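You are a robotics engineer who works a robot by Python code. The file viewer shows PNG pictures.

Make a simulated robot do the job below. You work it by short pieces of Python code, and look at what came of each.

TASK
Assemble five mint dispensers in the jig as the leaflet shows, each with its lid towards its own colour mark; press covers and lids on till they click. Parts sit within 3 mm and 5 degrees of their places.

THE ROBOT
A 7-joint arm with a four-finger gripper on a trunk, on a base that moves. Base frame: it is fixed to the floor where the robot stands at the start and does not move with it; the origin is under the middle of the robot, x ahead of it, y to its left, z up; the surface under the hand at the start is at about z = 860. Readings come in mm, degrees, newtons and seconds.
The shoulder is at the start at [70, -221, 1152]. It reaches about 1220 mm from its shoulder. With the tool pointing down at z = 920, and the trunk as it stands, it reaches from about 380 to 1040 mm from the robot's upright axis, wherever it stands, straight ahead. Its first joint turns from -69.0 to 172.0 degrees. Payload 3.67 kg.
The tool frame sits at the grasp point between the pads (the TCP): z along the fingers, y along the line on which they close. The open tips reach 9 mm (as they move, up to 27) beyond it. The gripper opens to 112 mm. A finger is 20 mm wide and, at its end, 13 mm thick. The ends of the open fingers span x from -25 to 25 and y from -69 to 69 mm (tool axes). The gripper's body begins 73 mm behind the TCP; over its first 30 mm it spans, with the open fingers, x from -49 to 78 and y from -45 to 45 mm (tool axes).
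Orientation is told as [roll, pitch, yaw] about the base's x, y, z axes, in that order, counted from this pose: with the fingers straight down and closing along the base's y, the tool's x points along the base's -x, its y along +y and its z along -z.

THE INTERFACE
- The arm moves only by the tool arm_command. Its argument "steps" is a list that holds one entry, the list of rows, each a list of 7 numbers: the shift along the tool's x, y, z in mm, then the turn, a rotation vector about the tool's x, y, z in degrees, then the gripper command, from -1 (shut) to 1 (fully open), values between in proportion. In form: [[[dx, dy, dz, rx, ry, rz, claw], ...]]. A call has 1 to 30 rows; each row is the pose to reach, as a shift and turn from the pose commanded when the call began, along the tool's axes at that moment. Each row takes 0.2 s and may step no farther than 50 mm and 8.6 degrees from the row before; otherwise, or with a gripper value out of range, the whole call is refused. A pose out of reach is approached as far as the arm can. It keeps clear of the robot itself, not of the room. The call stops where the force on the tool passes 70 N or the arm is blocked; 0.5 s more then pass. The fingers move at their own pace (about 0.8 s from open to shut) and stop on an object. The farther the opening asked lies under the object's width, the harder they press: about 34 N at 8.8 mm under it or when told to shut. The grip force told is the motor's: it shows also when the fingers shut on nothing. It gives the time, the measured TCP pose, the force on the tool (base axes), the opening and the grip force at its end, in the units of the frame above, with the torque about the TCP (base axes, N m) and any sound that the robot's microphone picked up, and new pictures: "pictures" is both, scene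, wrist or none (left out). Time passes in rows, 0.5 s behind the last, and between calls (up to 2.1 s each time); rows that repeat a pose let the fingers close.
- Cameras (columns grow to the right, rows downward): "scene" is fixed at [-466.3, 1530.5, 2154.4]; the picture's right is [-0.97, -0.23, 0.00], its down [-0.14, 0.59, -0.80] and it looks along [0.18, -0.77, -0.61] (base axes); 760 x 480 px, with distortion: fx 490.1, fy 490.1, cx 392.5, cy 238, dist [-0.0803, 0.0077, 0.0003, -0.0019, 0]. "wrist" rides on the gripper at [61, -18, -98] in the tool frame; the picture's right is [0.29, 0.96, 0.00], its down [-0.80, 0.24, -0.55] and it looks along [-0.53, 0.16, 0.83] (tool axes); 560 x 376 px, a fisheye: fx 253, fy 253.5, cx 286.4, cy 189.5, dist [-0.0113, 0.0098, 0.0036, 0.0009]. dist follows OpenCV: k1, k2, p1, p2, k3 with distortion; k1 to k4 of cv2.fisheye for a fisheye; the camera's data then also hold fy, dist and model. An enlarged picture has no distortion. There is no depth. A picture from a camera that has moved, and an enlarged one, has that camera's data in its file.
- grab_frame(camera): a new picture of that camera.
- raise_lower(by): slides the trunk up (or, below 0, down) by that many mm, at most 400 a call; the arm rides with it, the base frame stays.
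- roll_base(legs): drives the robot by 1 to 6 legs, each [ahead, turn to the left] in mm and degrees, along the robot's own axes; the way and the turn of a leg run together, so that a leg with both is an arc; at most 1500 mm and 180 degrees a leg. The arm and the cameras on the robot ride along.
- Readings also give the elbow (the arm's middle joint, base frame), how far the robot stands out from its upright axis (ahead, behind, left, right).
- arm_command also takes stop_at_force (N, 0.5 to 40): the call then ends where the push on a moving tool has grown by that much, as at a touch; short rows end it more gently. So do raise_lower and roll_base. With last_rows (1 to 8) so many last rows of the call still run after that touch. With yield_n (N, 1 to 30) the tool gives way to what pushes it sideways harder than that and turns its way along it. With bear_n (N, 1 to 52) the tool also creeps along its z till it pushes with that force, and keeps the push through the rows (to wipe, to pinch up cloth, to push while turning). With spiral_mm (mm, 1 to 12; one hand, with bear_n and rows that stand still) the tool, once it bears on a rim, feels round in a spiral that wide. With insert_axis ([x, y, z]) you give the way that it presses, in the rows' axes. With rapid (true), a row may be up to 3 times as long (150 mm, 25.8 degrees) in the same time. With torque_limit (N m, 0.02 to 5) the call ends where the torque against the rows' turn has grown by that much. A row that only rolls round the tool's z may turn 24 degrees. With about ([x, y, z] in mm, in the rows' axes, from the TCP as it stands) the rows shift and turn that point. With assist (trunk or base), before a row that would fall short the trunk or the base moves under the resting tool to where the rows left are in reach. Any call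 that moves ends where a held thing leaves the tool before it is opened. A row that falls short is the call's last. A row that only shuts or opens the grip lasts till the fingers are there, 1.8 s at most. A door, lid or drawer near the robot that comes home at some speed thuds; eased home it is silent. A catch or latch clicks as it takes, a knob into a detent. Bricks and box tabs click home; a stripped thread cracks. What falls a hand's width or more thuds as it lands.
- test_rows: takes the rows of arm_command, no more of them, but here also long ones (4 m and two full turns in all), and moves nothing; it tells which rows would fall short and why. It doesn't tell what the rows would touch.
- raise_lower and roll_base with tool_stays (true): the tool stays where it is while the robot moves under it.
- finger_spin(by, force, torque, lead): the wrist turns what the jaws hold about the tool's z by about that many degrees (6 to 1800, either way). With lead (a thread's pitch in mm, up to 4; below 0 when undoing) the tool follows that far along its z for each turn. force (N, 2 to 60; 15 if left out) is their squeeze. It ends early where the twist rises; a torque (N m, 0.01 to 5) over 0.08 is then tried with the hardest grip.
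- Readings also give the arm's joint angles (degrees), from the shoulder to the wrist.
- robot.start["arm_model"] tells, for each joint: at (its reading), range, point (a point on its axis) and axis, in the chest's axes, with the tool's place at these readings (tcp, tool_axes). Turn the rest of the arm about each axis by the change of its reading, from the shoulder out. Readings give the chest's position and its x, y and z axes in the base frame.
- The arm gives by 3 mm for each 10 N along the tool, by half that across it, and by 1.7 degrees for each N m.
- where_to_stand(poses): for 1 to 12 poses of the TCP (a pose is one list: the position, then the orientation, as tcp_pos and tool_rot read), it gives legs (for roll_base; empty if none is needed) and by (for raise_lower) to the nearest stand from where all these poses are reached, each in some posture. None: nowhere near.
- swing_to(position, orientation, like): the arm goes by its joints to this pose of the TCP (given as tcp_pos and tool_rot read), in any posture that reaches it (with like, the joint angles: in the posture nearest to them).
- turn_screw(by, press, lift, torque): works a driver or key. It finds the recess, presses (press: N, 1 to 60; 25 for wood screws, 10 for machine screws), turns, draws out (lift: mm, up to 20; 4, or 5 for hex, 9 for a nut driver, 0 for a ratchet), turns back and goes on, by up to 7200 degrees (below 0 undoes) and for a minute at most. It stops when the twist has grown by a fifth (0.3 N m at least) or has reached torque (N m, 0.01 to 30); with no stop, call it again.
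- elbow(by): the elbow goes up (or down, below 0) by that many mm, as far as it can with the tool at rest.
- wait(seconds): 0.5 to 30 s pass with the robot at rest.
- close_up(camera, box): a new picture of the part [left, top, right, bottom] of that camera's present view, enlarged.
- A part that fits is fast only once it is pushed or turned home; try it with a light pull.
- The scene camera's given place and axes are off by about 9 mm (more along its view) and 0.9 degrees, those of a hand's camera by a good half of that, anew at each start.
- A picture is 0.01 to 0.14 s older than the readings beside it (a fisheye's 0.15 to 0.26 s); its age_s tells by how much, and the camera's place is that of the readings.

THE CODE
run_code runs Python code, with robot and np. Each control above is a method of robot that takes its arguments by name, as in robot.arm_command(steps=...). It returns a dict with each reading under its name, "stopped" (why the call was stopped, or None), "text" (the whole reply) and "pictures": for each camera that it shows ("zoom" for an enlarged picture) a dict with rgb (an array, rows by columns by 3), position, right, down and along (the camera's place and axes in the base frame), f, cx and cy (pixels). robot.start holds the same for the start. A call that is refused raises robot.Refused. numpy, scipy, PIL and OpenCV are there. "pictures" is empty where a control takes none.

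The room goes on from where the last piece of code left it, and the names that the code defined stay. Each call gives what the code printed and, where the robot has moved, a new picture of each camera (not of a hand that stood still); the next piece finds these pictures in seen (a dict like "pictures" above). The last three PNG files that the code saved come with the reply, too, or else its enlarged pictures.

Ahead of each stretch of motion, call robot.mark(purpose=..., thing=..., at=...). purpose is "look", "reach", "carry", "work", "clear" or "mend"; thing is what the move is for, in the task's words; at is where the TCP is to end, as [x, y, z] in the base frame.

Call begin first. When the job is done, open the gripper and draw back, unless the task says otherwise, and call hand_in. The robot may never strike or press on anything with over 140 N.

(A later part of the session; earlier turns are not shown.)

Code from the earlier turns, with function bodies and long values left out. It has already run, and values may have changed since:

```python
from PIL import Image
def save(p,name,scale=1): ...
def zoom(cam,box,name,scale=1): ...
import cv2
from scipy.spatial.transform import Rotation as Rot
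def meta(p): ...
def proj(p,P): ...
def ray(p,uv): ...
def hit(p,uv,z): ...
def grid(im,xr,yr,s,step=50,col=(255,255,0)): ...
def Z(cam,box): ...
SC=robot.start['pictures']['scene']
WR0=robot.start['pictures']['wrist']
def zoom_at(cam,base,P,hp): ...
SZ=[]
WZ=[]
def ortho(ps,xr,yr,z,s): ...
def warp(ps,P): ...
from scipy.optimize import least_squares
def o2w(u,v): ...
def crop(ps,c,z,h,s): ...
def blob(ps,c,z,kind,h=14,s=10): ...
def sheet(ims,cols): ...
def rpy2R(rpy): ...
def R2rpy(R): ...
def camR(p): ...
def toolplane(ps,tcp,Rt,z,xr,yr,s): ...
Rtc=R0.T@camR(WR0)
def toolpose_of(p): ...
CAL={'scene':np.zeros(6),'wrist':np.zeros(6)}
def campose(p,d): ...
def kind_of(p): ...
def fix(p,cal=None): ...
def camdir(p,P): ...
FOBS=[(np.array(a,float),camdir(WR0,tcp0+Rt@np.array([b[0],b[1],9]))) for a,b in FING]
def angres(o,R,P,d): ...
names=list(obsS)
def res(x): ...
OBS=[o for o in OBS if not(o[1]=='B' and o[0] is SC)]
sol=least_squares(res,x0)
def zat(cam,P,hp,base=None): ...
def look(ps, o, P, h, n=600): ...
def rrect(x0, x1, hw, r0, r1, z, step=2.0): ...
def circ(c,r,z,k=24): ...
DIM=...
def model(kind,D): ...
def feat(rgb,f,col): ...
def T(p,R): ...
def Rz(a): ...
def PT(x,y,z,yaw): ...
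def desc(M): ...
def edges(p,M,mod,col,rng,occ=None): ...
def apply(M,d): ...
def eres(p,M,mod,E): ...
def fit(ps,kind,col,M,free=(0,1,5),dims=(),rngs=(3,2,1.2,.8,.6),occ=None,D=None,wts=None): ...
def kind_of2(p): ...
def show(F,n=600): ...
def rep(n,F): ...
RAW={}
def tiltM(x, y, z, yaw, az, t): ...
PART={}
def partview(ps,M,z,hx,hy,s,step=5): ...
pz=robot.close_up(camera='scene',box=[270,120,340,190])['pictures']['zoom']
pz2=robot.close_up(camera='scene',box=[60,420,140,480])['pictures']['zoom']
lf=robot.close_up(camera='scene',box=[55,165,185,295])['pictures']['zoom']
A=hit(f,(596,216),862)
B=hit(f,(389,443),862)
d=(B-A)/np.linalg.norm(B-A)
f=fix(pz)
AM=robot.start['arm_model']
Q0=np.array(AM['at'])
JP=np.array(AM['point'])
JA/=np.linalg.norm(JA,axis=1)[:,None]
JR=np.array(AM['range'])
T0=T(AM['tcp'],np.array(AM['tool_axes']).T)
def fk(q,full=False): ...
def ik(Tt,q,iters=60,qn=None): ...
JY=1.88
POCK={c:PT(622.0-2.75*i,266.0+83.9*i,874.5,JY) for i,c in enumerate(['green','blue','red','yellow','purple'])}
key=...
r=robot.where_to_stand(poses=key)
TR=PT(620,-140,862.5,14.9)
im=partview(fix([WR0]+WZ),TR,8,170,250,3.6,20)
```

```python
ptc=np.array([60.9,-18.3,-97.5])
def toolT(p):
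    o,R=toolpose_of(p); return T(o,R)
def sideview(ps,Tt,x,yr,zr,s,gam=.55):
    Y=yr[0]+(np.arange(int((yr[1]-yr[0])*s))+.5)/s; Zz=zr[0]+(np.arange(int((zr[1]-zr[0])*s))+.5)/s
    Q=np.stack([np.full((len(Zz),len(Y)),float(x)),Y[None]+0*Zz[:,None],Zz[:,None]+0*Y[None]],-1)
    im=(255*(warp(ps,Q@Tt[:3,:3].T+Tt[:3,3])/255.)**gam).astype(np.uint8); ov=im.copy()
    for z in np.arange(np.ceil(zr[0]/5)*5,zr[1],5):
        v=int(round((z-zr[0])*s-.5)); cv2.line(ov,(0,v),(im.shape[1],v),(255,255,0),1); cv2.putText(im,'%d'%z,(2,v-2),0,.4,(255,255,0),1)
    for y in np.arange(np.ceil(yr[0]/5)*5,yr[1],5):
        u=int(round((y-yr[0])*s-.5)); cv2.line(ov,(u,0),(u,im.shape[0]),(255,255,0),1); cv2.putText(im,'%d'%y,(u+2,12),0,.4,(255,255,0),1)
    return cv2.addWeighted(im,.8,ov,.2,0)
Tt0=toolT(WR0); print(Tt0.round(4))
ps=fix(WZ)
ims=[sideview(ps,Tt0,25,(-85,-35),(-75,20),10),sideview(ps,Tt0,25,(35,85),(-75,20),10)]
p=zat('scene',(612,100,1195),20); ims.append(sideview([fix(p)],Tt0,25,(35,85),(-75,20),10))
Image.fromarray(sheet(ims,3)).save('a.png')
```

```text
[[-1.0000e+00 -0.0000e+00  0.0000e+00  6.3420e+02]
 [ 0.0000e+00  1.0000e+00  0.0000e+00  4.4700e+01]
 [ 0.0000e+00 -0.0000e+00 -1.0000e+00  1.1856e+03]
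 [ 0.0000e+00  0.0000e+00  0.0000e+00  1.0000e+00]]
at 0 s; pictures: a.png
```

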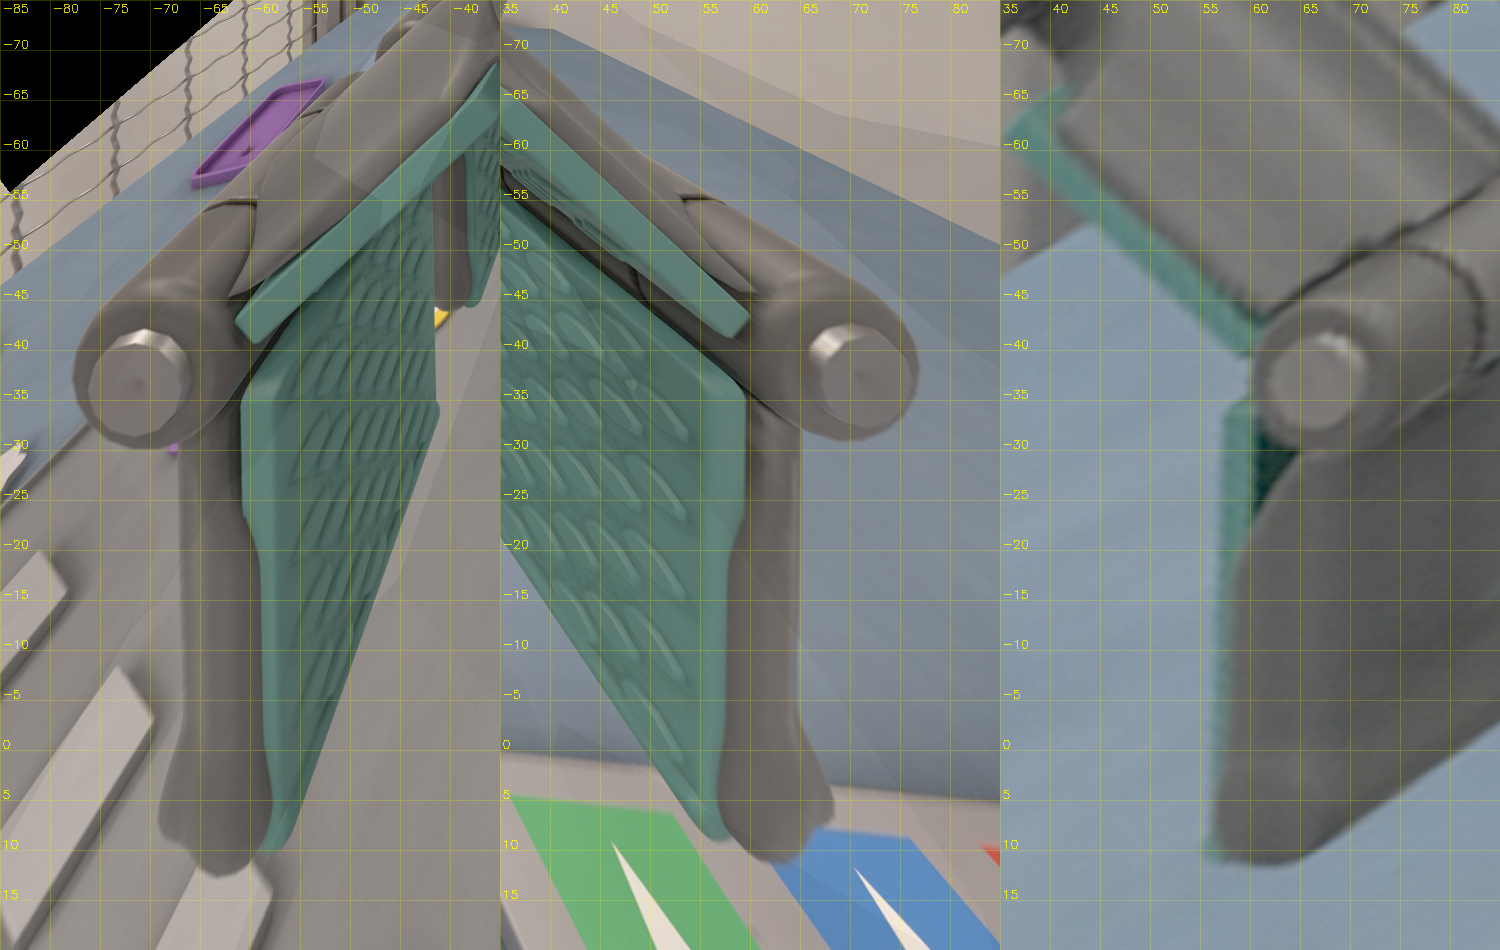

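```python
def TT(x,y,z,yaw,roll=0,pitch=0): return T([x,y,z],rpy2R([roll,pitch,yaw]))
def rowof(Tc,Tt,claw):
    D=np.linalg.inv(Tc)@Tt
    return [float(v) for v in np.r_[D[:3,3],Rot.from_matrix(D[:3,:3]).as_rotvec(degrees=True),claw]]
def vtest(base,dz,path):
    B=T([base[0],base[1],dz],Rz(base[2])); Tc=B@Tt0
    return robot.test_rows(steps=[[rowof(Tc,TT(*p),0) for p in path]])['text']
paths=[[(779,175,890,75),(622,266,910,2),(537,-208,890,15),(508,2,890,105),(506,-48,890,15),(590,602,910,2),(874,-357,890,107)],
       [(900,-100,990,0),(1035,-175,890,-45),(800,0,980,60),(613,518,910,150),(613,518,910,182),(800,0,980,90),(1045,-363,890,-12),(1045,-363,980,-12),(800,0,980,90),(635,602,910,182)],
       [(772,-478,890,0),(584,-350,890,-23),(600,0,960,80),(617,434,910,182),(619,-41,890,74),(575,34,890,-60),(635,602,910,2)]]
for base,dz in [((0,0,35),0),((0,0,35),120),((60,20,38),120)]:
    for pth in paths: print(base,dz,vtest(base,dz,pth))
```

```text
(0, 0, 35) 0 would fall short: row 3, 4, 5, 6 (row 3: joint 4 at its end (1 is at the shoulder); short by 122.0 mm and 4.0 degrees; another posture of the arm reaches the last pose; with assist the robot looks for a place from which the rows are in reach)
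(0, 0, 35) 0 every row is in reach
(0, 0, 35) 0 every row is in reach
(0, 0, 35) 120 would fall short: row 4, 5 (row 4: joint 4 at its end (1 is at the shoulder); short by 142.0 mm and 60.0 degrees; another posture of the arm reaches the last pose; with assist the robot looks for a place from which the rows are in reach)
(0, 0, 35) 120 every row is in reach
(0, 0, 35) 120 every row is in reach
(60, 20, 38) 120 would fall short: row 3, 4, 5, 6 (row 3: joint 4 at its end (1 is at the shoulder); short by 228.0 mm and 6.0 degrees; another posture of the arm reaches the last pose; with assist the robot looks for a place from which the rows are in reach)
(60, 20, 38) 120 every row is in reach
(60, 20, 38) 120 would fall short: row 3, 4 (row 3: joint 4 at its end (1 is at the shoulder); short by 226.0 mm and 65.0 degrees; another posture of the arm reaches the last pose; with assist the robot looks for a place from which the rows are in reach)
at 0 s; pictures: scene, wrist
```

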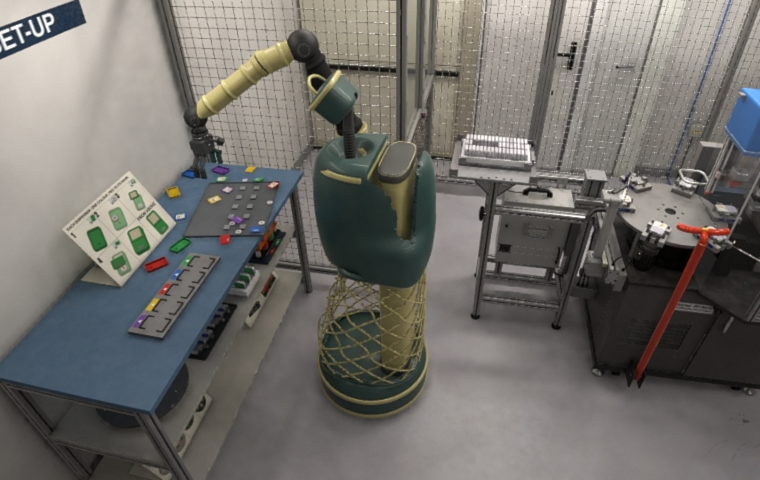

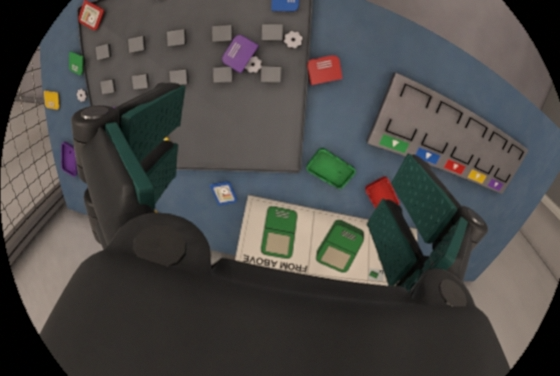

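```python
for j4 in (2,20,40,103.9,130,144):
    q=Q0.copy(); q[3]=j4; M,pts,_=fk(q,True); print(j4,np.linalg.norm(pts[5]-pts[1]).round())
paths=[[(779,175,890,75),(622,266,910,2),(537,-208,970,105),(537,-208,890,105),(622,266,970,90),(508,2,970,105),(508,2,890,105),(622,350,970,2),(506,-48,970,105),(506,-48,890,105),(590,602,910,2)],paths[1],paths[2]]
for base,dz in [((0,0,30),200),((0,0,25),200),((0,0,35),200),((0,0,30),160)]:
    for pth in paths: print(base,dz,vtest(base,dz,pth)[:130])
Image.fromarray(np.zeros((8,8,3),np.uint8)).save('n.png')
```

```text
2 1001.0
20 998.0
40 965.0
103.9 675.0
130 490.0
144 380.0
(0, 0, 30) 200 every row is in reach
(0, 0, 30) 200 every row is in reach
(0, 0, 30) 200 every row is in reach
(0, 0, 25) 200 every row is in reach
(0, 0, 25) 200 every row is in reach
(0, 0, 25) 200 every row is in reach
(0, 0, 35) 200 would fall short: row 9 (row 9: joint 4 at its end (1 is at the shoulder); short by 18.0 mm and 4.0 degrees; another posture of th
(0, 0, 35) 200 every row is in reach
(0, 0, 35) 200 every row is in reach
(0, 0, 30) 160 would fall short: row 9 (row 9: joint 4 at its end (1 is at the shoulder); short by 16.0 mm and 4.0 degrees; another posture of th
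(0, 0, 30) 160 every row is in reach
(0, 0, 30) 160 every row is in reach
at 0 s; pictures: scene, wrist, n.png
```

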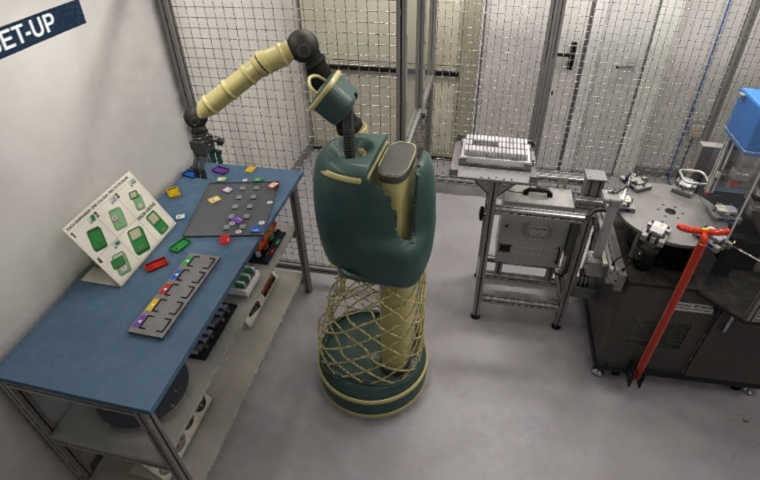

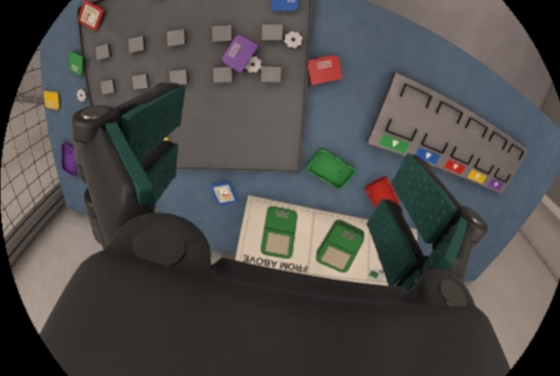

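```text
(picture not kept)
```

```python
LOG=[]
def brief(r):
    LOG.append({k:v for k,v in r.items() if k!='pictures'})
    ex=[l for l in r['text'].split('\n') if not any(l.startswith(k) for k in ('clock','tcp_pos','tool_rot','force:','ft_torque','grip_width','grasp_force','joint angles','elbow','trunk','robot x','stands out','chest'))]
    print('t',r['clock'],'tcp',r['tcp_pos'],r['tool_rot'],'F',r['force'],'Tq',r['ft_torque'],'w',r['grip_width'],'g',r['grasp_force'],'stop',r['stopped'],'| q',r['joint angles'],'el',r['elbow'],'|',ex)
robot.mark(purpose='reach',thing='green shell',at=[556,308,1186])
r=robot.roll_base(legs=[[0,25]]); brief(r)
r=robot.raise_lower(by=200,tool_stays=True); brief(r); print(r['text'])
WRc=robot.grab_frame(camera='wrist')['pictures']['wrist']; print(toolT(WRc).round(4), R2rpy(toolT(WRc)[:3,:3]))
```

```text
t 1.8 tcp [552.8, 315.9, 1186.1] [-0.1, 0.0, 25.7] F [0.2, -1.1, -0.3] Tq [0.03, -0.01, -0.02] w 112.0 g 0.0 stop None | q [163.1, -7.4, 24.5, 103.9, -0.6, -57.6, 25.8] el [289.4, -15.4, 1632.5] | []
t 5.3 tcp [552.4, 315.8, 1185.2] [-0.1, 0.0, 25.7] F [0.5, 0.2, 0.4] Tq [-0.02, 0.01, 0.01] w 112.0 g 0.0 stop None | q [150.0, -12.7, 22.2, 111.1, -1.1, -36.6, 26.3] el [358.0, 71.4, 1770.1] | []
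clock: 5.3
tcp_pos: [552.4, 315.8, 1185.2]
tool_rot: [-0.1, 0.0, 25.7]
force: [0.5, 0.2, 0.4]
ft_torque: [-0.02, 0.01, 0.01]
grip_width: 112.0
grasp_force: 0.0
joint angles: [150.0, -12.7, 22.2, 111.1, -1.1, -36.6, 26.3]
elbow: [358.0, 71.4, 1770.1]
trunk travel left (down, up): [-800.0, 40.0]
robot x, y, heading: [-4.5, -0.5, 25.6]
stands out: [704.0, 280.0, 300.0, 302.0]
chest position: [0.1, 0.6, 1350.9]
chest axes: [[0.9013, 0.4332, -0.0001], [-0.4332, 0.9013, 0.0002], [0.0002, -0.0001, 1.0]]
[[-9.0030000e-01 -4.3520000e-01  2.7000000e-03  5.5272680e+02]
 [-4.3520000e-01  9.0030000e-01  5.0000000e-04  3.1592710e+02]
 [-2.6000000e-03 -7.0000000e-04 -1.0000000e+00  1.1852466e+03]
 [ 0.0000000e+00  0.0000000e+00  0.0000000e+00  1.0000000e+00]] [-0.04036784 -0.14970625 25.79598809]
at 5 s; pictures: scene, wrist
```

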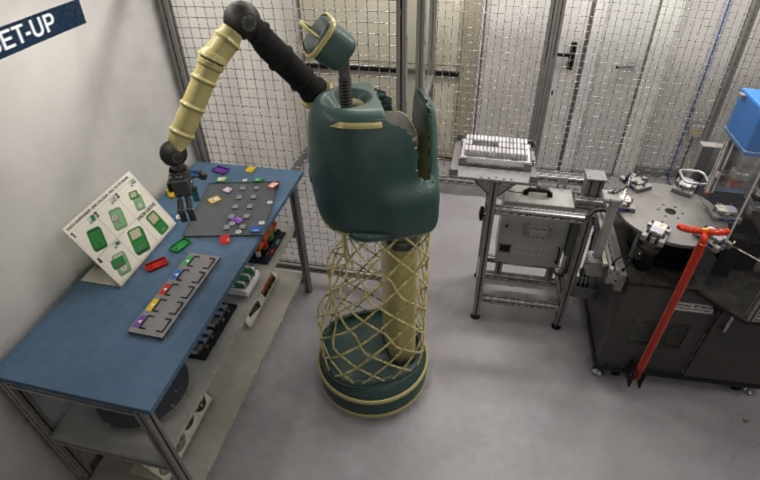

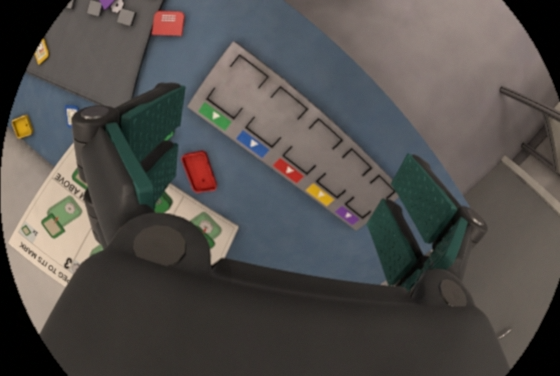

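```python
def tipz(w):
    L=55.7; d=w/2+12-27; return 27-L+np.sqrt(L*L-d*d)
def occ_fn(Tt,w,m=1.0):
    Ti=np.linalg.inv(Tt); tz=tipz(w)
    def occ(o,X):
        a=Ti[:3,:3]@o+Ti[:3,3]; B=X@Ti[:3,:3].T+Ti[:3,3]
        t=np.linspace(0,1,140)[None,:,None]; zmax=np.minimum(B[:,2],tz+m+1); Bc=a+(B-a)*((zmax-a[2])/(B[:,2]-a[2]))[:,None]
        Q=a+(Bc[:,None]-a)*t; x,y,z=np.abs(Q[...,0]),np.abs(Q[...,1]),Q[...,2]
        fx=(x>4.5-m)&(x<25.5+m)
        f1=fx&(y>w/2-m)&(y<w/2+13+m)&(z<tz+m)&(z>tz-46)
        kn=(x>3-m)&(x<27+m)&(np.hypot(y-(w/2+12),z-(tz-46))<8+m)
        s=np.clip((z+75)/(tz-46+75),0,1); yc=27+(w/2+12-27)*s
        f2=fx&(z>-80)&(z<tz-46)&(y>yc-14-m)&(y<yc+10+m)
        bd=(z<-72)&(x<38+m)&(y<48)
        return (f1|kn|f2|bd).any(1)
    return occ
LM={k:sol.x[12+3*i:15+3*i].copy() for i,k in enumerate(names)}
LM['C']=np.array([505.5,-48.5,868.6])
VIEWS=[WR0]; OB=[(-1 if o[0] is SC else 0,o[1],o[2],o[3]) for o in OBS]
def zw(P,rad):
    # wrist zoom round a ball of radius rad (mm) at P
    b=fix(WRc); d=np.linalg.norm(np.asarray(P)-b['position']); return zoom_at('wrist',b,P,max(30,rad/d*253*1.08))
def observe(w,skip=()):
    VIEWS.append(WRc); vi=len(VIEWS)-1; b=fix(WRc); occ=occ_fn(toolT(WRc),w,2)
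    for k,P in LM.items():
        if k in skip or k[0]=='f': continue
        ring=circ(P[:2],10,P[2],8)[0]; uv=proj(b,ring); dd=(P-b['position']); dist=np.linalg.norm(dd)
        if uv.min()<4 or uv[:,0].max()>555 or uv[:,1].max()>370 or dd@b['along']/dist<.6 or occ(b['position'],ring).any(): continue
        p=zw(P,16); q,a=blob([fix(p)],P[:2],P[2],'tri' if k[0]=='t' else 'hole')
        ok=(90<a<120) if k[0]=='t' else (28<a<46)
        print('  ',k,(q-P).round(2),round(a),'dist',round(dist),ok)
        if ok: OB.append((vi,k,camdir(fix(p),q),np.hypot(.08/dist,.0004)))
def BA(verbose=True):
    ks=[k for k in LM if sum(o[1]==k for o in OB)>=1]; nv=len(VIEWS); n0=12+3*len(ks)
    def r(x):
        ds,dw=x[:6],x[6:12]; P={k:x[12+3*i:15+3*i] for i,k in enumerate(ks)}; dv=x[n0:].reshape(nv,6)
        out=[ds[:3]/[7,7,12],ds[3:]/.6,dw[:3]/[4,4,7],dw[3:]/.35,(dv/[.25,.25,.25,.06,.06,.06]).ravel()]
        cp=[campose(VIEWS[i],dw+dv[i]) for i in range(nv)]+[campose(SC,ds)]
        for vi,k,d,s in OB: out.append(angres(*cp[vi],P[k],d)/s)
        o=ptc+Rtc@dw[:3]; R=Rtc@Rot.from_rotvec(dw[3:],degrees=True).as_matrix()
        for a,d in FOBS: out.append(angres(o,R,a,d)/(FS/130))
        zt=np.array([P[k][2] for k in ['tp','ty','tr','tb','tg']]); out.append((zt-zt.mean())/.05)
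        zz=np.array([P[k][2] for k in 'ABCD' if k in P]); out.append((zz-zz.mean())/.05); out.append([(P['A'][2]-P['E'][2]-3)/1,(P['E'][2]-866)/5])
        return np.concatenate(out)
    x0=np.concatenate([CAL['scene'],CAL['wrist']]+[LM[k] for k in ks]+[np.zeros(6*nv)])
    so=least_squares(r,x0,loss='soft_l1',f_scale=2); CAL['scene']=so.x[:6].copy(); CAL['wrist']=so.x[6:12].copy()
    for i,k in enumerate(ks): LM[k]=so.x[12+3*i:15+3*i].copy()
    if verbose:
        print('cost',round(so.cost,1),'n',len(so.fun),so.x[:12].round(2),'cam in tool',(ptc+Rtc@CAL['wrist'][:3]).round(2)); print({k:tuple(v.round(2).tolist()) for k,v in LM.items()}); print(so.x[n0:].reshape(nv,6).round(2))
    return so
FS=.7
observe(112); so=BA()
```

```text
tr [1.64 0.8  0.  ] 100 dist 471 True
   tb [1.82 0.71 0.  ] 104 dist 451 True
   tg [2.05 0.51 0.  ] 101 dist 446 True
cost 6.3 n 100 [-0.21 -4.47 -1.38 -0.92  0.18  0.45 -0.43  5.96  0.95 -0.4  -0.34 -0.12] cam in tool [  55.52  -17.13 -100.  ]
{'A': (575.93, 35.26, 868.69), 'B': (632.88, -14.85, 868.69), 'D': (536.58, -207.04, 868.69), 'E': (748.42, -370.7, 865.64), 'tp': (675.62, 603.64, 874.95), 'ty': (678.06, 519.84, 874.95), 'tr': (680.5, 435.97, 874.95), 'tb': (683.13, 352.04, 874.95), 'tg': (685.71, 268.03, 874.95), 'fb': (892.01, -14.68, 865.33), 'fr': (588.82, -344.63, 872.03), 'C': (505.5, -48.5, 868.6)}
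[[-0.    0.07  0.   -0.04 -0.02 -0.01]
 [ 0.03 -0.06  0.    0.03  0.01  0.02]]
at 5 s; pictures: 180_zoom.png, 181_zoom.png, 182_zoom.png
```

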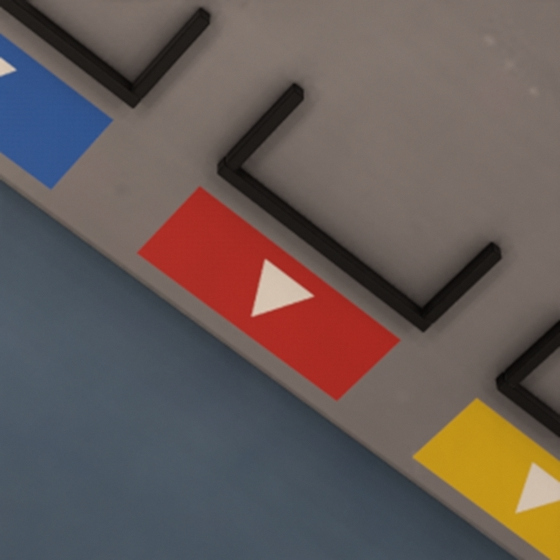

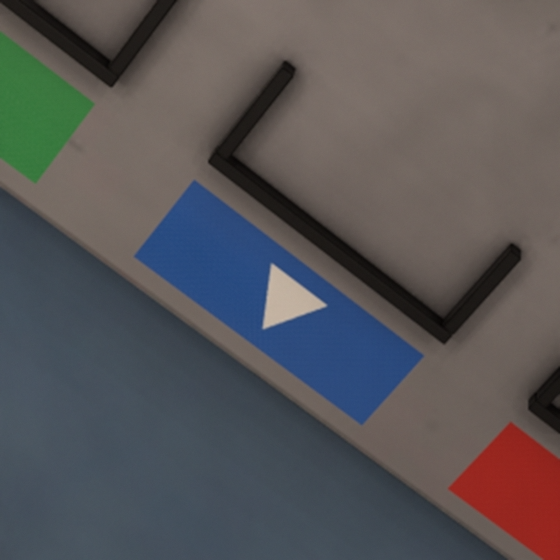

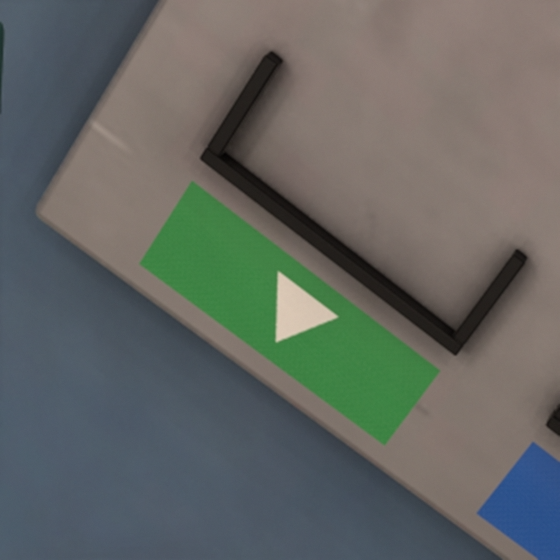

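```python
_model0=model; _feat0=feat
def segs(L,z,k=10):
    P=[];N=[]
    for a,b,n in L:
        for t in (np.arange(k)+.5)/k: P.append([a[0]*(1-t)+b[0]*t,a[1]*(1-t)+b[1]*t,z]); N.append([n[0],n[1],0.])
    return np.array(P),np.array(N,float)
DIM['pocket']=dict(a=44.9,b=27.9,t=2.4,h=3.5,e=22,m0=53.5,m1=75.3,mw=30)
def model(kind,D):
    if kind!='pocket': return _model0(kind,D)
    a,b,t,h,e=[D[k] for k in 'abthe']; L=[]
    for s in(1,-1):
        L+=[((s*a,-b+5),(s*a,b-5),(-s,0)),((s*(a+t),-b),(s*(a+t),b),(s,0))]
        for u in(1,-1): L+=[((s*(e+4),u*b),(s*(a-5),u*b),(0,-u)),((s*(e+4),u*(b+t)),(s*(a-2),u*(b+t)),(0,u))]
    return [segs(L,h)+('far','dark'),segs(L,0)+('near','dark'),rrect(D['m0'],D['m1'],D['mw'],0,0,0.1)+('all','hue')]
def feat(rgb,f,col):
    if f=='dark': return -rgb.astype(np.float32).mean(2)/100
    return _feat0(rgb,f,col)
ims=[]
for c,tk in zip(POCK,['tg','tb','tr','ty','tp']):
    M=PT(*(LM[tk]-Rz(1.75)@[62.4,0,0]),1.75)
    ps=[zw(M[:3,3]+[12,0,0],70),zat('scene',M[:3,3]+[12,0,0],22)]; RAW['pk'+c]=ps
    F=fit(fix(ps),'pocket',c,M,free=(0,1,2,5),dims=('a','b','t','h','m0','m1','mw') if c in('green','blue','red') else (),rngs=(2,1.2,.8,.6,.6),occ=occ_fn(toolT(WRc),112,2)); rep(c,F); print({k:round(float(v),2) for k,v in F['D'].items()})
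    if c=='red': DIM['pocket']=F['D']
    POCK[c]=F['M']
    if c in('green','purple'): ims+=show(F,400)
Image.fromarray(sheet(ims,4)).save('a.png')
```

```text
green pos [623.14 266.09 874.73] yaw 1.81 tilt 0.0 (n [0. 0. 1.]) n 392 med 0.05 inl 0.83
{'a': 44.57, 'b': 27.7, 't': 2.89, 'h': 4.35, 'e': 22.0, 'm0': 53.78, 'm1': 75.6, 'mw': 29.91}
blue pos [620.58 350.22 874.97] yaw 1.80 tilt 0.0 (n [0. 0. 1.]) n 412 med 0.03 inl 0.83
{'a': 44.76, 'b': 27.67, 't': 2.87, 'h': 4.36, 'e': 22.0, 'm0': 53.62, 'm1': 75.45, 'mw': 29.93}
red pos [617.91 433.91 874.96] yaw 1.79 tilt 0.0 (n [0. 0. 1.]) n 402 med 0.03 inl 1.00
{'a': 44.67, 'b': 27.67, 't': 2.8, 'h': 4.43, 'e': 22.0, 'm0': 54.01, 'm1': 75.67, 'mw': 29.83}
yellow pos [615.32 517.93 875.07] yaw 1.75 tilt 0.0 (n [0. 0. 1.]) n 297 med 0.06 inl 1.00
{'a': 44.67, 'b': 27.67, 't': 2.8, 'h': 4.43, 'e': 22.0, 'm0': 54.01, 'm1': 75.67, 'mw': 29.83}
purple pos [612.83 601.87 875.11] yaw 1.74 tilt 0.0 (n [0. 0. 1.]) n 245 med 0.04 inl 0.97
{'a': 44.67, 'b': 27.67, 't': 2.8, 'h': 4.43, 'e': 22.0, 'm0': 54.01, 'm1': 75.67, 'mw': 29.83}
at 5 s; pictures: a.png
```

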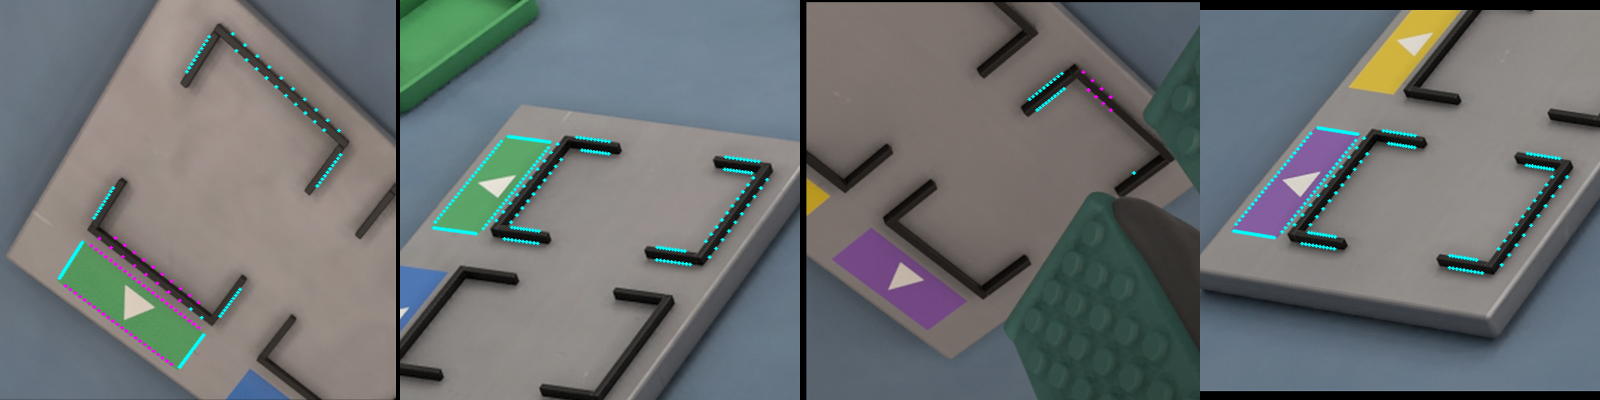

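```python
from scipy.interpolate import BSpline
STATE={'yaw':25.8,'w':112.}
def claw(w): return float(np.clip(w/56-1,-1,1))
def cur():
    global WRc
    WRc=robot.grab_frame(camera='wrist')['pictures']['wrist']; Tc=toolT(WRc)
    a=R2rpy(Tc[:3,:3]); a[2]+=360*np.round((STATE['yaw']-a[2])/360); STATE['yaw']=a[2]
    return Tc,np.r_[Tc[:3,3],a]
def P2T(p): return T(p[:3],rpy2R(p[3:6]))
def T2P(M,yaw):
    a=R2rpy(M[:3,:3]); a[2]+=360*np.round((yaw-a[2])/360); return np.r_[M[:3,3],a]
def spline(pts,n=400):
    pts=np.array(pts,float); k=min(2,len(pts)-1); t=np.r_[[0]*k,np.linspace(0,1,len(pts)-k+1),[1]*k]
    return BSpline(t,pts,k)(np.linspace(0,1,n))
def timed(S,v=46,wv=8.2,r0=2.,r1=2.):
    # S: dense samples [x y z r p y w]; returns rows with ease in/out
    d=np.diff(S,axis=0); c=np.maximum(np.linalg.norm(d[:,:3],axis=1)/v,np.linalg.norm(d[:,3:6],axis=1)/wv)+1e-9; s=np.r_[0,np.cumsum(c)]
    for n in range(1,200):
        i=np.arange(n)+.5; sp=np.minimum(1,np.minimum(i/max(r0,.01),(n-i)/max(r1,.01)))
        if sp.sum()>=s[-1]: break
    u=np.cumsum(sp)/sp.sum()*s[-1]
    return np.stack([np.interp(u,s,S[:,j]) for j in range(S.shape[1])],1)
def run(rows,Tc,**kw):
    global WRc
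    R=[rowof(Tc,P2T(p),claw(p[6])) for p in rows]
    r=robot.arm_command(steps=[R],**kw); brief(r); STATE['yaw']=rows[-1][5]; STATE['w']=rows[-1][6]
    cur(); return r
def arc(p0,p1,zt,w0,w1,up=None,down=None,vias=(),wfrac=.7):
    # lift, cross at height zt, come down; turning happens on the crossing
    a=np.r_[p0,w0]; b=np.r_[p1,w1]; pts=[a]
    if zt>p0[2]+2:
        a1=a.copy(); a1[2]=zt if up is None else p0[2]+up; pts.append(a1)
    b1=b.copy(); b1[2]=zt if down is None else p1[2]+down
    if len(vias)==0:
        D=np.linalg.norm(b[:2]-a[:2]); f=min(.33,70/max(D,1))
        for g in (f,1-f):
            m=a*(1-g)+b*g; m[2]=max(zt,(p0[2]*(1-g)+zt*g) if p0[2]>zt else zt); m[6]=w0+(w1-w0)*min(1,g/wfrac); pts.append(m)
    else: pts+=[np.array(v,float) for v in vias]
    if b1[2]>p1[2]+2: pts.append(b1)
    pts.append(b); return spline(pts)
def check(rows,Tc):
    t=robot.test_rows(steps=[[rowof(Tc,P2T(p),claw(p[6])) for p in rows]])['text']
    if 'every row' not in t: raise RuntimeError(t)
def blank(): pass
Tc,p0=cur()
PART['gs']=fit(fix(RAW['gs']),'shell','green',PART['gs'],free=(0,1,2,5))['M']; print(desc(PART['gs']))
p1=np.r_[PART['gs'][:2,3],920,0,0,75.0]
S=spline([np.r_[p0,112],[700,230,1060,0,0,60,80],np.r_[p1[:2],980,0,0,75,68],np.r_[p1,68]])
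rows=timed(S); print(len(rows)); check(rows,Tc)
robot.mark(purpose='reach',thing='green shell',at=[float(v) for v in p1[:3]])
r=run(rows,Tc); print(cur()[1].round(2))
```

```text
pos [779.76 175.19 870.7 ] yaw 74.88 tilt 0.0 (n [0. 0. 1.])
11
t 8.1 tcp [778.3, 174.8, 919.9] [0.2, -0.1, 74.7] F [-0.2, -0.4, 0.5] Tq [0.01, 0.0, 0.02] w 68.5 g 0.0 stop None | q [116.9, 7.1, 12.0, 93.6, -30.9, -27.6, -21.9] el [613.8, -12.5, 1553.0] | ["joints allow a turn about the tool's z of: [260.0, -170.0]"]
[ 7.7762e+02  1.7574e+02  9.1909e+02  2.2000e-01 -1.1000e-01  7.4780e+01]
at 8 s; pictures: scene, wrist
```

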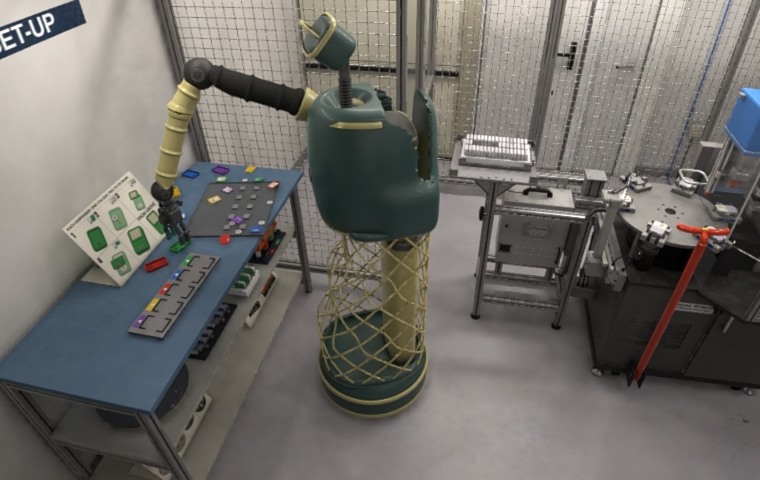

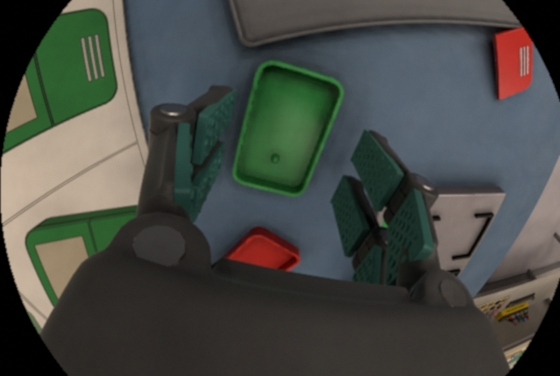

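```python
np.set_printoptions(suppress=True,linewidth=160)
Tc=toolT(WRc)
def tipview(w,s=10,z=None):
    Tc=toolT(WRc); z=tipz(w) if z is None else z; ims=[]
    for sg in(1,-1):
        p=fix(zw(Tc[:3,:3]@[0,sg*w/2,z]+Tc[:3,3],32))
        ims.append((255*(toolplane([p],Tc[:3,3],Tc[:3,:3],z,(-32,32),(sg*w/2-14,sg*w/2+14),s)/255.)**.7).astype(np.uint8))
    return ims
ims=tipview(68.5); print(tipz(68.5))
pw=zw(PART['gs'][:3,3],55)
for free in[(0,1,5),(0,1,2,5),(0,1,2,3,4,5)]:
    F=fit([fix(pw)],'shell','green',PART['gs'],free=free,occ=occ_fn(Tc,68.5)); rep('gs',F)
F2=fit([fix(pw),fix(RAW['gs'][1])],'shell','green',PART['gs'],free=(0,1,2,5),occ=occ_fn(Tc,68.5)); rep('gs',F2)
F3=fit([fix(pw)],'shell','green',PART['gs'],free=(0,1,5),dims=('L','W','r','H','t'),occ=occ_fn(Tc,68.5)); rep('gs',F3); print(F3['D'])
Image.fromarray(np.hstack(ims+show(F,640))).save('a.png')
```

```text
23.567843843036037
gs pos [780.78 178.01 870.7 ] yaw 74.70 tilt 0.0 (n [0. 0. 1.]) n 104 med 0.03 inl 0.90
gs pos [780.82 177.97 871.04] yaw 74.66 tilt 0.0 (n [0. 0. 1.]) n 104 med 0.04 inl 0.90
gs pos [780.1  177.87 872.65] yaw 74.52 tilt 7.2 (n [-0.124  0.015  0.992]) n 106 med 0.04 inl 0.97
gs pos [779.98 175.15 870.67] yaw 74.78 tilt 0.0 (n [0. 0. 1.]) n 298 med 0.13 inl 0.88
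gs pos [780.22 175.81 870.7 ] yaw 74.71 tilt 0.0 (n [0. 0. 1.]) n 106 med 0.03 inl 0.99
{'L': np.float64(85.23700601133113), 'W': np.float64(53.9570343796701), 'r': np.float64(10.018945729353558), 'H': np.float64(-0.12369840842113332), 't': np.float64(2.837823552500628)}
at 8 s; pictures: a.png
```

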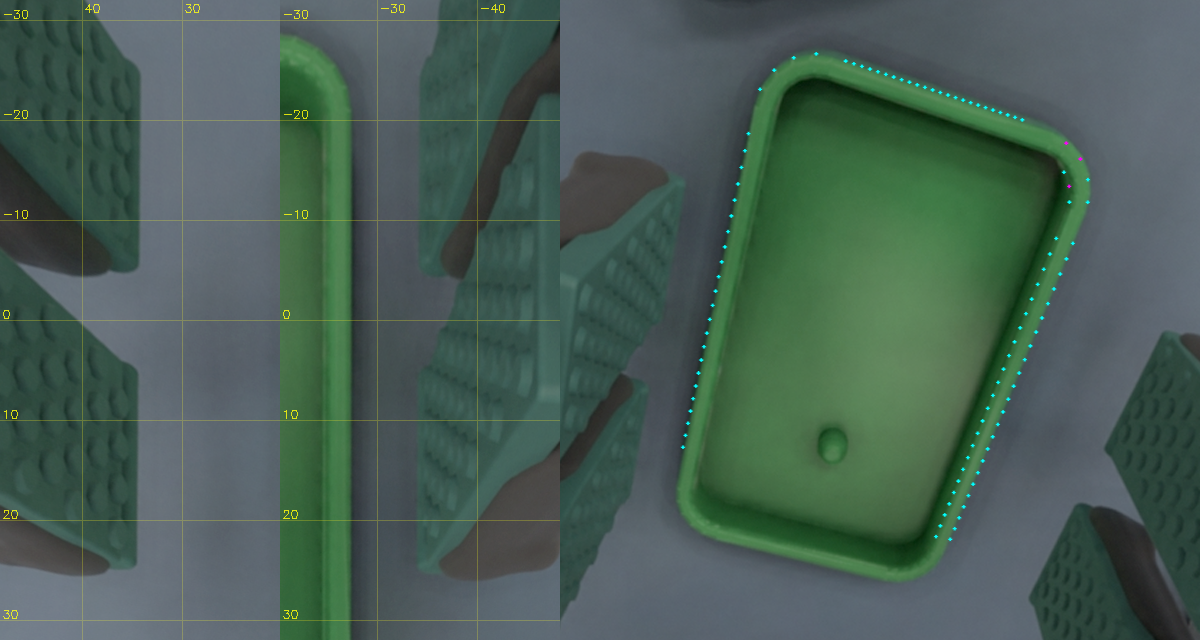

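```python
def occ_fn(Tt,w,m=1.0):
    Ti=np.linalg.inv(Tt); tz=tipz(w)
    def occ(o,X):
        a=Ti[:3,:3]@o+Ti[:3,3]; B=X@Ti[:3,:3].T+Ti[:3,3]
        t=np.linspace(0,1,140)[None,:,None]; zmax=np.minimum(B[:,2],tz+m+1); Bc=a+(B-a)*((zmax-a[2])/(B[:,2]-a[2]))[:,None]
        Q=a+(Bc[:,None]-a)*t; x,y,z=np.abs(Q[...,0]),np.abs(Q[...,1]),Q[...,2]
        fx=(x>4.5-m)&(x<25.5+m)
        f1=fx&(y>w/2-m)&(y<w/2+13+m)&(z<tz+m)&(z>tz-46)
        kn=(x>3-m)&(x<27+m)&(np.hypot(y-(w/2+12),z-(tz-46))<8+m)
        s=np.clip((z+75)/(tz-46+75),0,1); yc=27+(w/2+12-27)*s
        f2=fx&(z>-80)&(z<tz-46)&(y>yc-12-m)&(y<yc+8+m)
        bd=((z<-72)&(x<25+m)&(y<48))|((x<28+m)&(np.hypot(y-27,z+75)<11))
        return (f1|kn|f2|bd).any(1)
    return occ
for free in[(0,1,5),(0,1,2,5),(0,1,2,3,4,5)]:
    F=fit([fix(pw)],'shell','green',PART['gs'],free=free,occ=occ_fn(Tc,68.5)); rep('gs',F)
F3=fit([fix(pw)],'shell','green',PART['gs'],free=(0,1,5),dims=('L','W','r','t'),occ=occ_fn(Tc,68.5)); rep('gs',F3); print(F3['D'])
F=fit([fix(pw)],'shell','green',PART['gs'],free=(0,1,2,5),occ=occ_fn(Tc,68.5))
Image.fromarray(np.hstack([partview([fix(pw)],F['M'],0,48,32,8),partview([fix(pw)],F['M'],-9,48,32,8)]+show(F,768))).save('a.png')
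```

```text
gs pos [780.48 176.92 870.7 ] yaw 74.71 tilt 0.0 (n [0. 0. 1.]) n 170 med 0.12 inl 0.78
gs pos [780.44 177.36 870.06] yaw 74.70 tilt 0.0 (n [0. 0. 1.]) n 170 med 0.10 inl 0.82
gs pos [780.59 177.4  870.72] yaw 74.79 tilt 1.1 (n [0.004 0.018 1.   ]) n 169 med 0.07 inl 0.86
gs pos [780.64 177.42 870.7 ] yaw 74.74 tilt 0.0 (n [0. 0. 1.]) n 170 med 0.04 inl 0.87
{'L': np.float64(86.58188736946559), 'W': np.float64(53.98002512773966), 'r': np.float64(10.11655451041807), 'H': 10.6, 't': np.float64(2.9381698725292957)}
at 8 s; pictures: a.png
```

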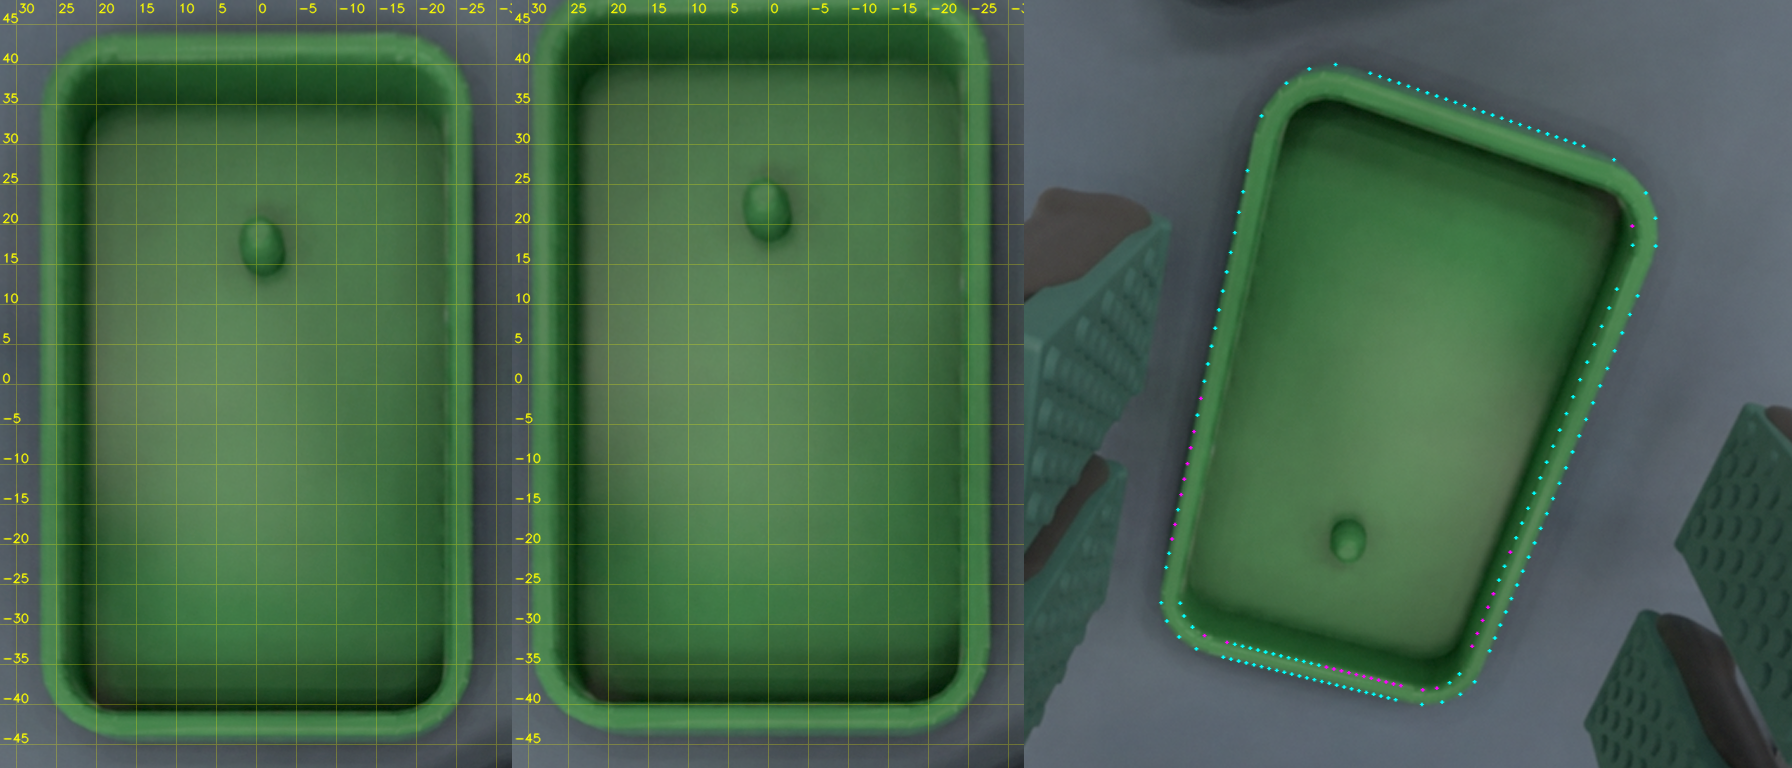

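```python
_edges0=edges
RHO={'shell':.8,'cover':.6,'lid':.6}
def edges2(p,M,mod,col,rng,occ,kind):
    rho=RHO.get(kind,0); oc=np.linalg.inv(M)[:3]@np.r_[p['position'],1]; m2=[];offs=[]; ez=np.array([0,0,1.])
    for P,N,where,f in mod:
        off=np.zeros_like(P)
        if rho and f=='hue':
            s=1 if where=='far' else -1; m=np.cross(np.cross(ez,N),oc-P); m/=np.linalg.norm(m,axis=1)[:,None]; m*=np.sign((m*(N+s*ez)).sum(1))[:,None]; off=rho*(m-N-s*ez)
        elif rho and f=='up': off=-.29*rho*(N+ez)
        elif rho and f=='down': off=.29*rho*(N-ez)
        m2.append((P+off,N,where,f)); offs.append(off)
    E=_edges0(p,M,m2,col,rng,occ)
    return np.c_[E,np.array([offs[int(j)][int(i)] for j,i in E[:,:2]]).reshape(-1,3)]
def eres(p,M,mod,E):
    if len(E)==0: return np.zeros(0)
    st_=np.cumsum([0]+[len(m[0]) for m in mod]); P=np.concatenate([m[0] for m in mod])[st_[E[:,0].astype(int)]+E[:,1].astype(int)]+E[:,8:11]
    uv=proj(p,P@M[:3,:3].T+M[:3,3]); return ((uv-E[:,2:4])*E[:,4:6]).sum(1)/E[:,6]
def fit(ps,kind,col,M,free=(0,1,5),dims=(),rngs=(3,2,1.2,.8,.6),occ=None,D=None,wts=None):
    D=dict(D or DIM[kind]); free=list(free); wts=wts or [1]*len(ps)
    for rng in rngs:
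        mod=model(kind,D); Es=[edges2(p,M,mod,col,rng,(occ[i] if isinstance(occ,list) else occ) if kind_of2(p)=='wrist' else None,kind) for i,p in enumerate(ps)]
        def un(x):
            d=np.zeros(6); d[free]=x[:len(free)]; D2=dict(D)
            for k,v in zip(dims,x[len(free):]): D2[k]=D[k]+v
            return apply(M,d),D2
        def r(x):
            M2,D2=un(x); m2=model(kind,D2) if dims else mod
            return np.concatenate([eres(p,M2,m2,E)*w for p,E,w in zip(ps,Es,wts)]+[x*.01])
        so=least_squares(r,np.zeros(len(free)+len(dims)),loss='cauchy',f_scale=max(.12,rng/6)); M,D=un(so.x)
    rr=so.fun[:-len(so.x)]
    return dict(M=M,D=D,E=Es,n=len(rr),med=float(np.median(np.abs(rr))),inl=float((np.abs(rr)<.3).mean()),kind=kind,ps=ps)
def dd(D): return {k:round(float(v),2) for k,v in D.items()}
F3=fit(fix(RAW['gs']),'shell','green',PART['gs'],free=(0,1,2,5),dims=('L','W','r','H','t')); rep('far',F3); print(dd(F3['D']))
F3=fit([fix(pw)],'shell','green',F['M'],free=(0,1,2,5),dims=('L','r','t'),D=dict(DIM['shell'],W=54,H=11),occ=occ_fn(Tc,68.5)); rep('gs',F3); print(dd(F3['D']))
DIM['shell']=dict(L=88,W=54,r=10,H=11,t=2.7)
for free in[(0,1,2,3,4,5),(0,1,2,5)]:
    F=fit([fix(pw)],'shell','green',F['M'],free=free,occ=occ_fn(Tc,68.5)) if len(free)==6 else fit([fix(pw)],'shell','green',F3['M'],free=free,occ=occ_fn(Tc,68.5)); rep('gs',F)
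Image.fromarray(show(F,500)[0]).save('a.png')
```

```text
far pos [779.75 175.26 870.8 ] yaw 74.83 tilt 0.0 (n [0. 0. 1.]) n 443 med 0.09 inl 0.89
{'L': 88.32, 'W': 54.22, 'r': 10.26, 'H': 10.63, 't': 3.54}
gs pos [780.62 177.33 871.37] yaw 74.72 tilt 0.0 (n [0. 0. 1.]) n 170 med 0.04 inl 0.86
{'L': 86.59, 'W': 54.0, 'r': 10.1, 'H': 11.0, 't': 3.31}
gs pos [780.67 177.41 870.73] yaw 74.65 tilt 0.7 (n [0.005 0.011 1.   ]) n 170 med 0.11 inl 0.78
gs pos [780.79 178.18 869.16] yaw 75.00 tilt 0.0 (n [0. 0. 1.]) n 170 med 0.14 inl 0.59
at 8 s; pictures: a.png
```

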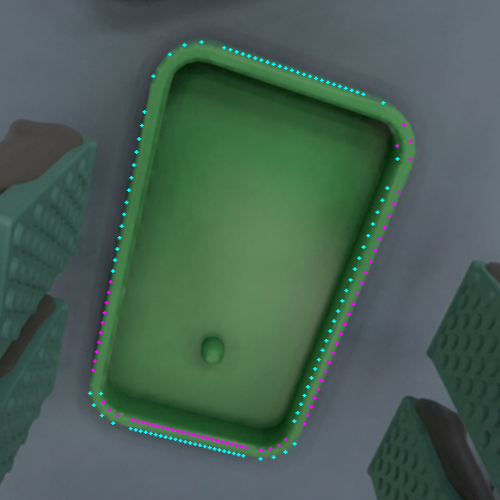

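```python
M=F3['M']; ims=[]
for q in [(-42,20,0),(42,-20,0)]:
    p=zw(M[:3,:3]@q+M[:3,3],14); ims.append((255*(p['rgb']/255.)**.6).astype(np.uint8))
p=zat('scene',PART['rs'][:3,3],16); im=look(fix(p),fix(SC)['position'],PART['rs'][:3,3]-[0,0,4],55,900)[170:730]; ims.append((255*(im/255.)**.6).astype(np.uint8))
Image.fromarray(np.hstack(ims)).save('a.png')
```

```text
at 8 s; pictures: none, as the robot has not moved
```

```python
def out(im,name='a.png',w=1500):
    if isinstance(im,list): im=sheet(im,len(im)) if len({i.shape for i in im})==1 else np.hstack([cv2.resize(i,(int(i.shape[1]*im[0].shape[0]/i.shape[0]),im[0].shape[0]),interpolation=cv2.INTER_AREA) for i in im])
    if im.shape[1]>w: im=cv2.resize(im,(w,int(im.shape[0]*w/im.shape[1])),interpolation=cv2.INTER_AREA)
    Image.fromarray(im).save(name)
out(ims,w=1700)
```

```text
at 8 s; pictures: a.png
```

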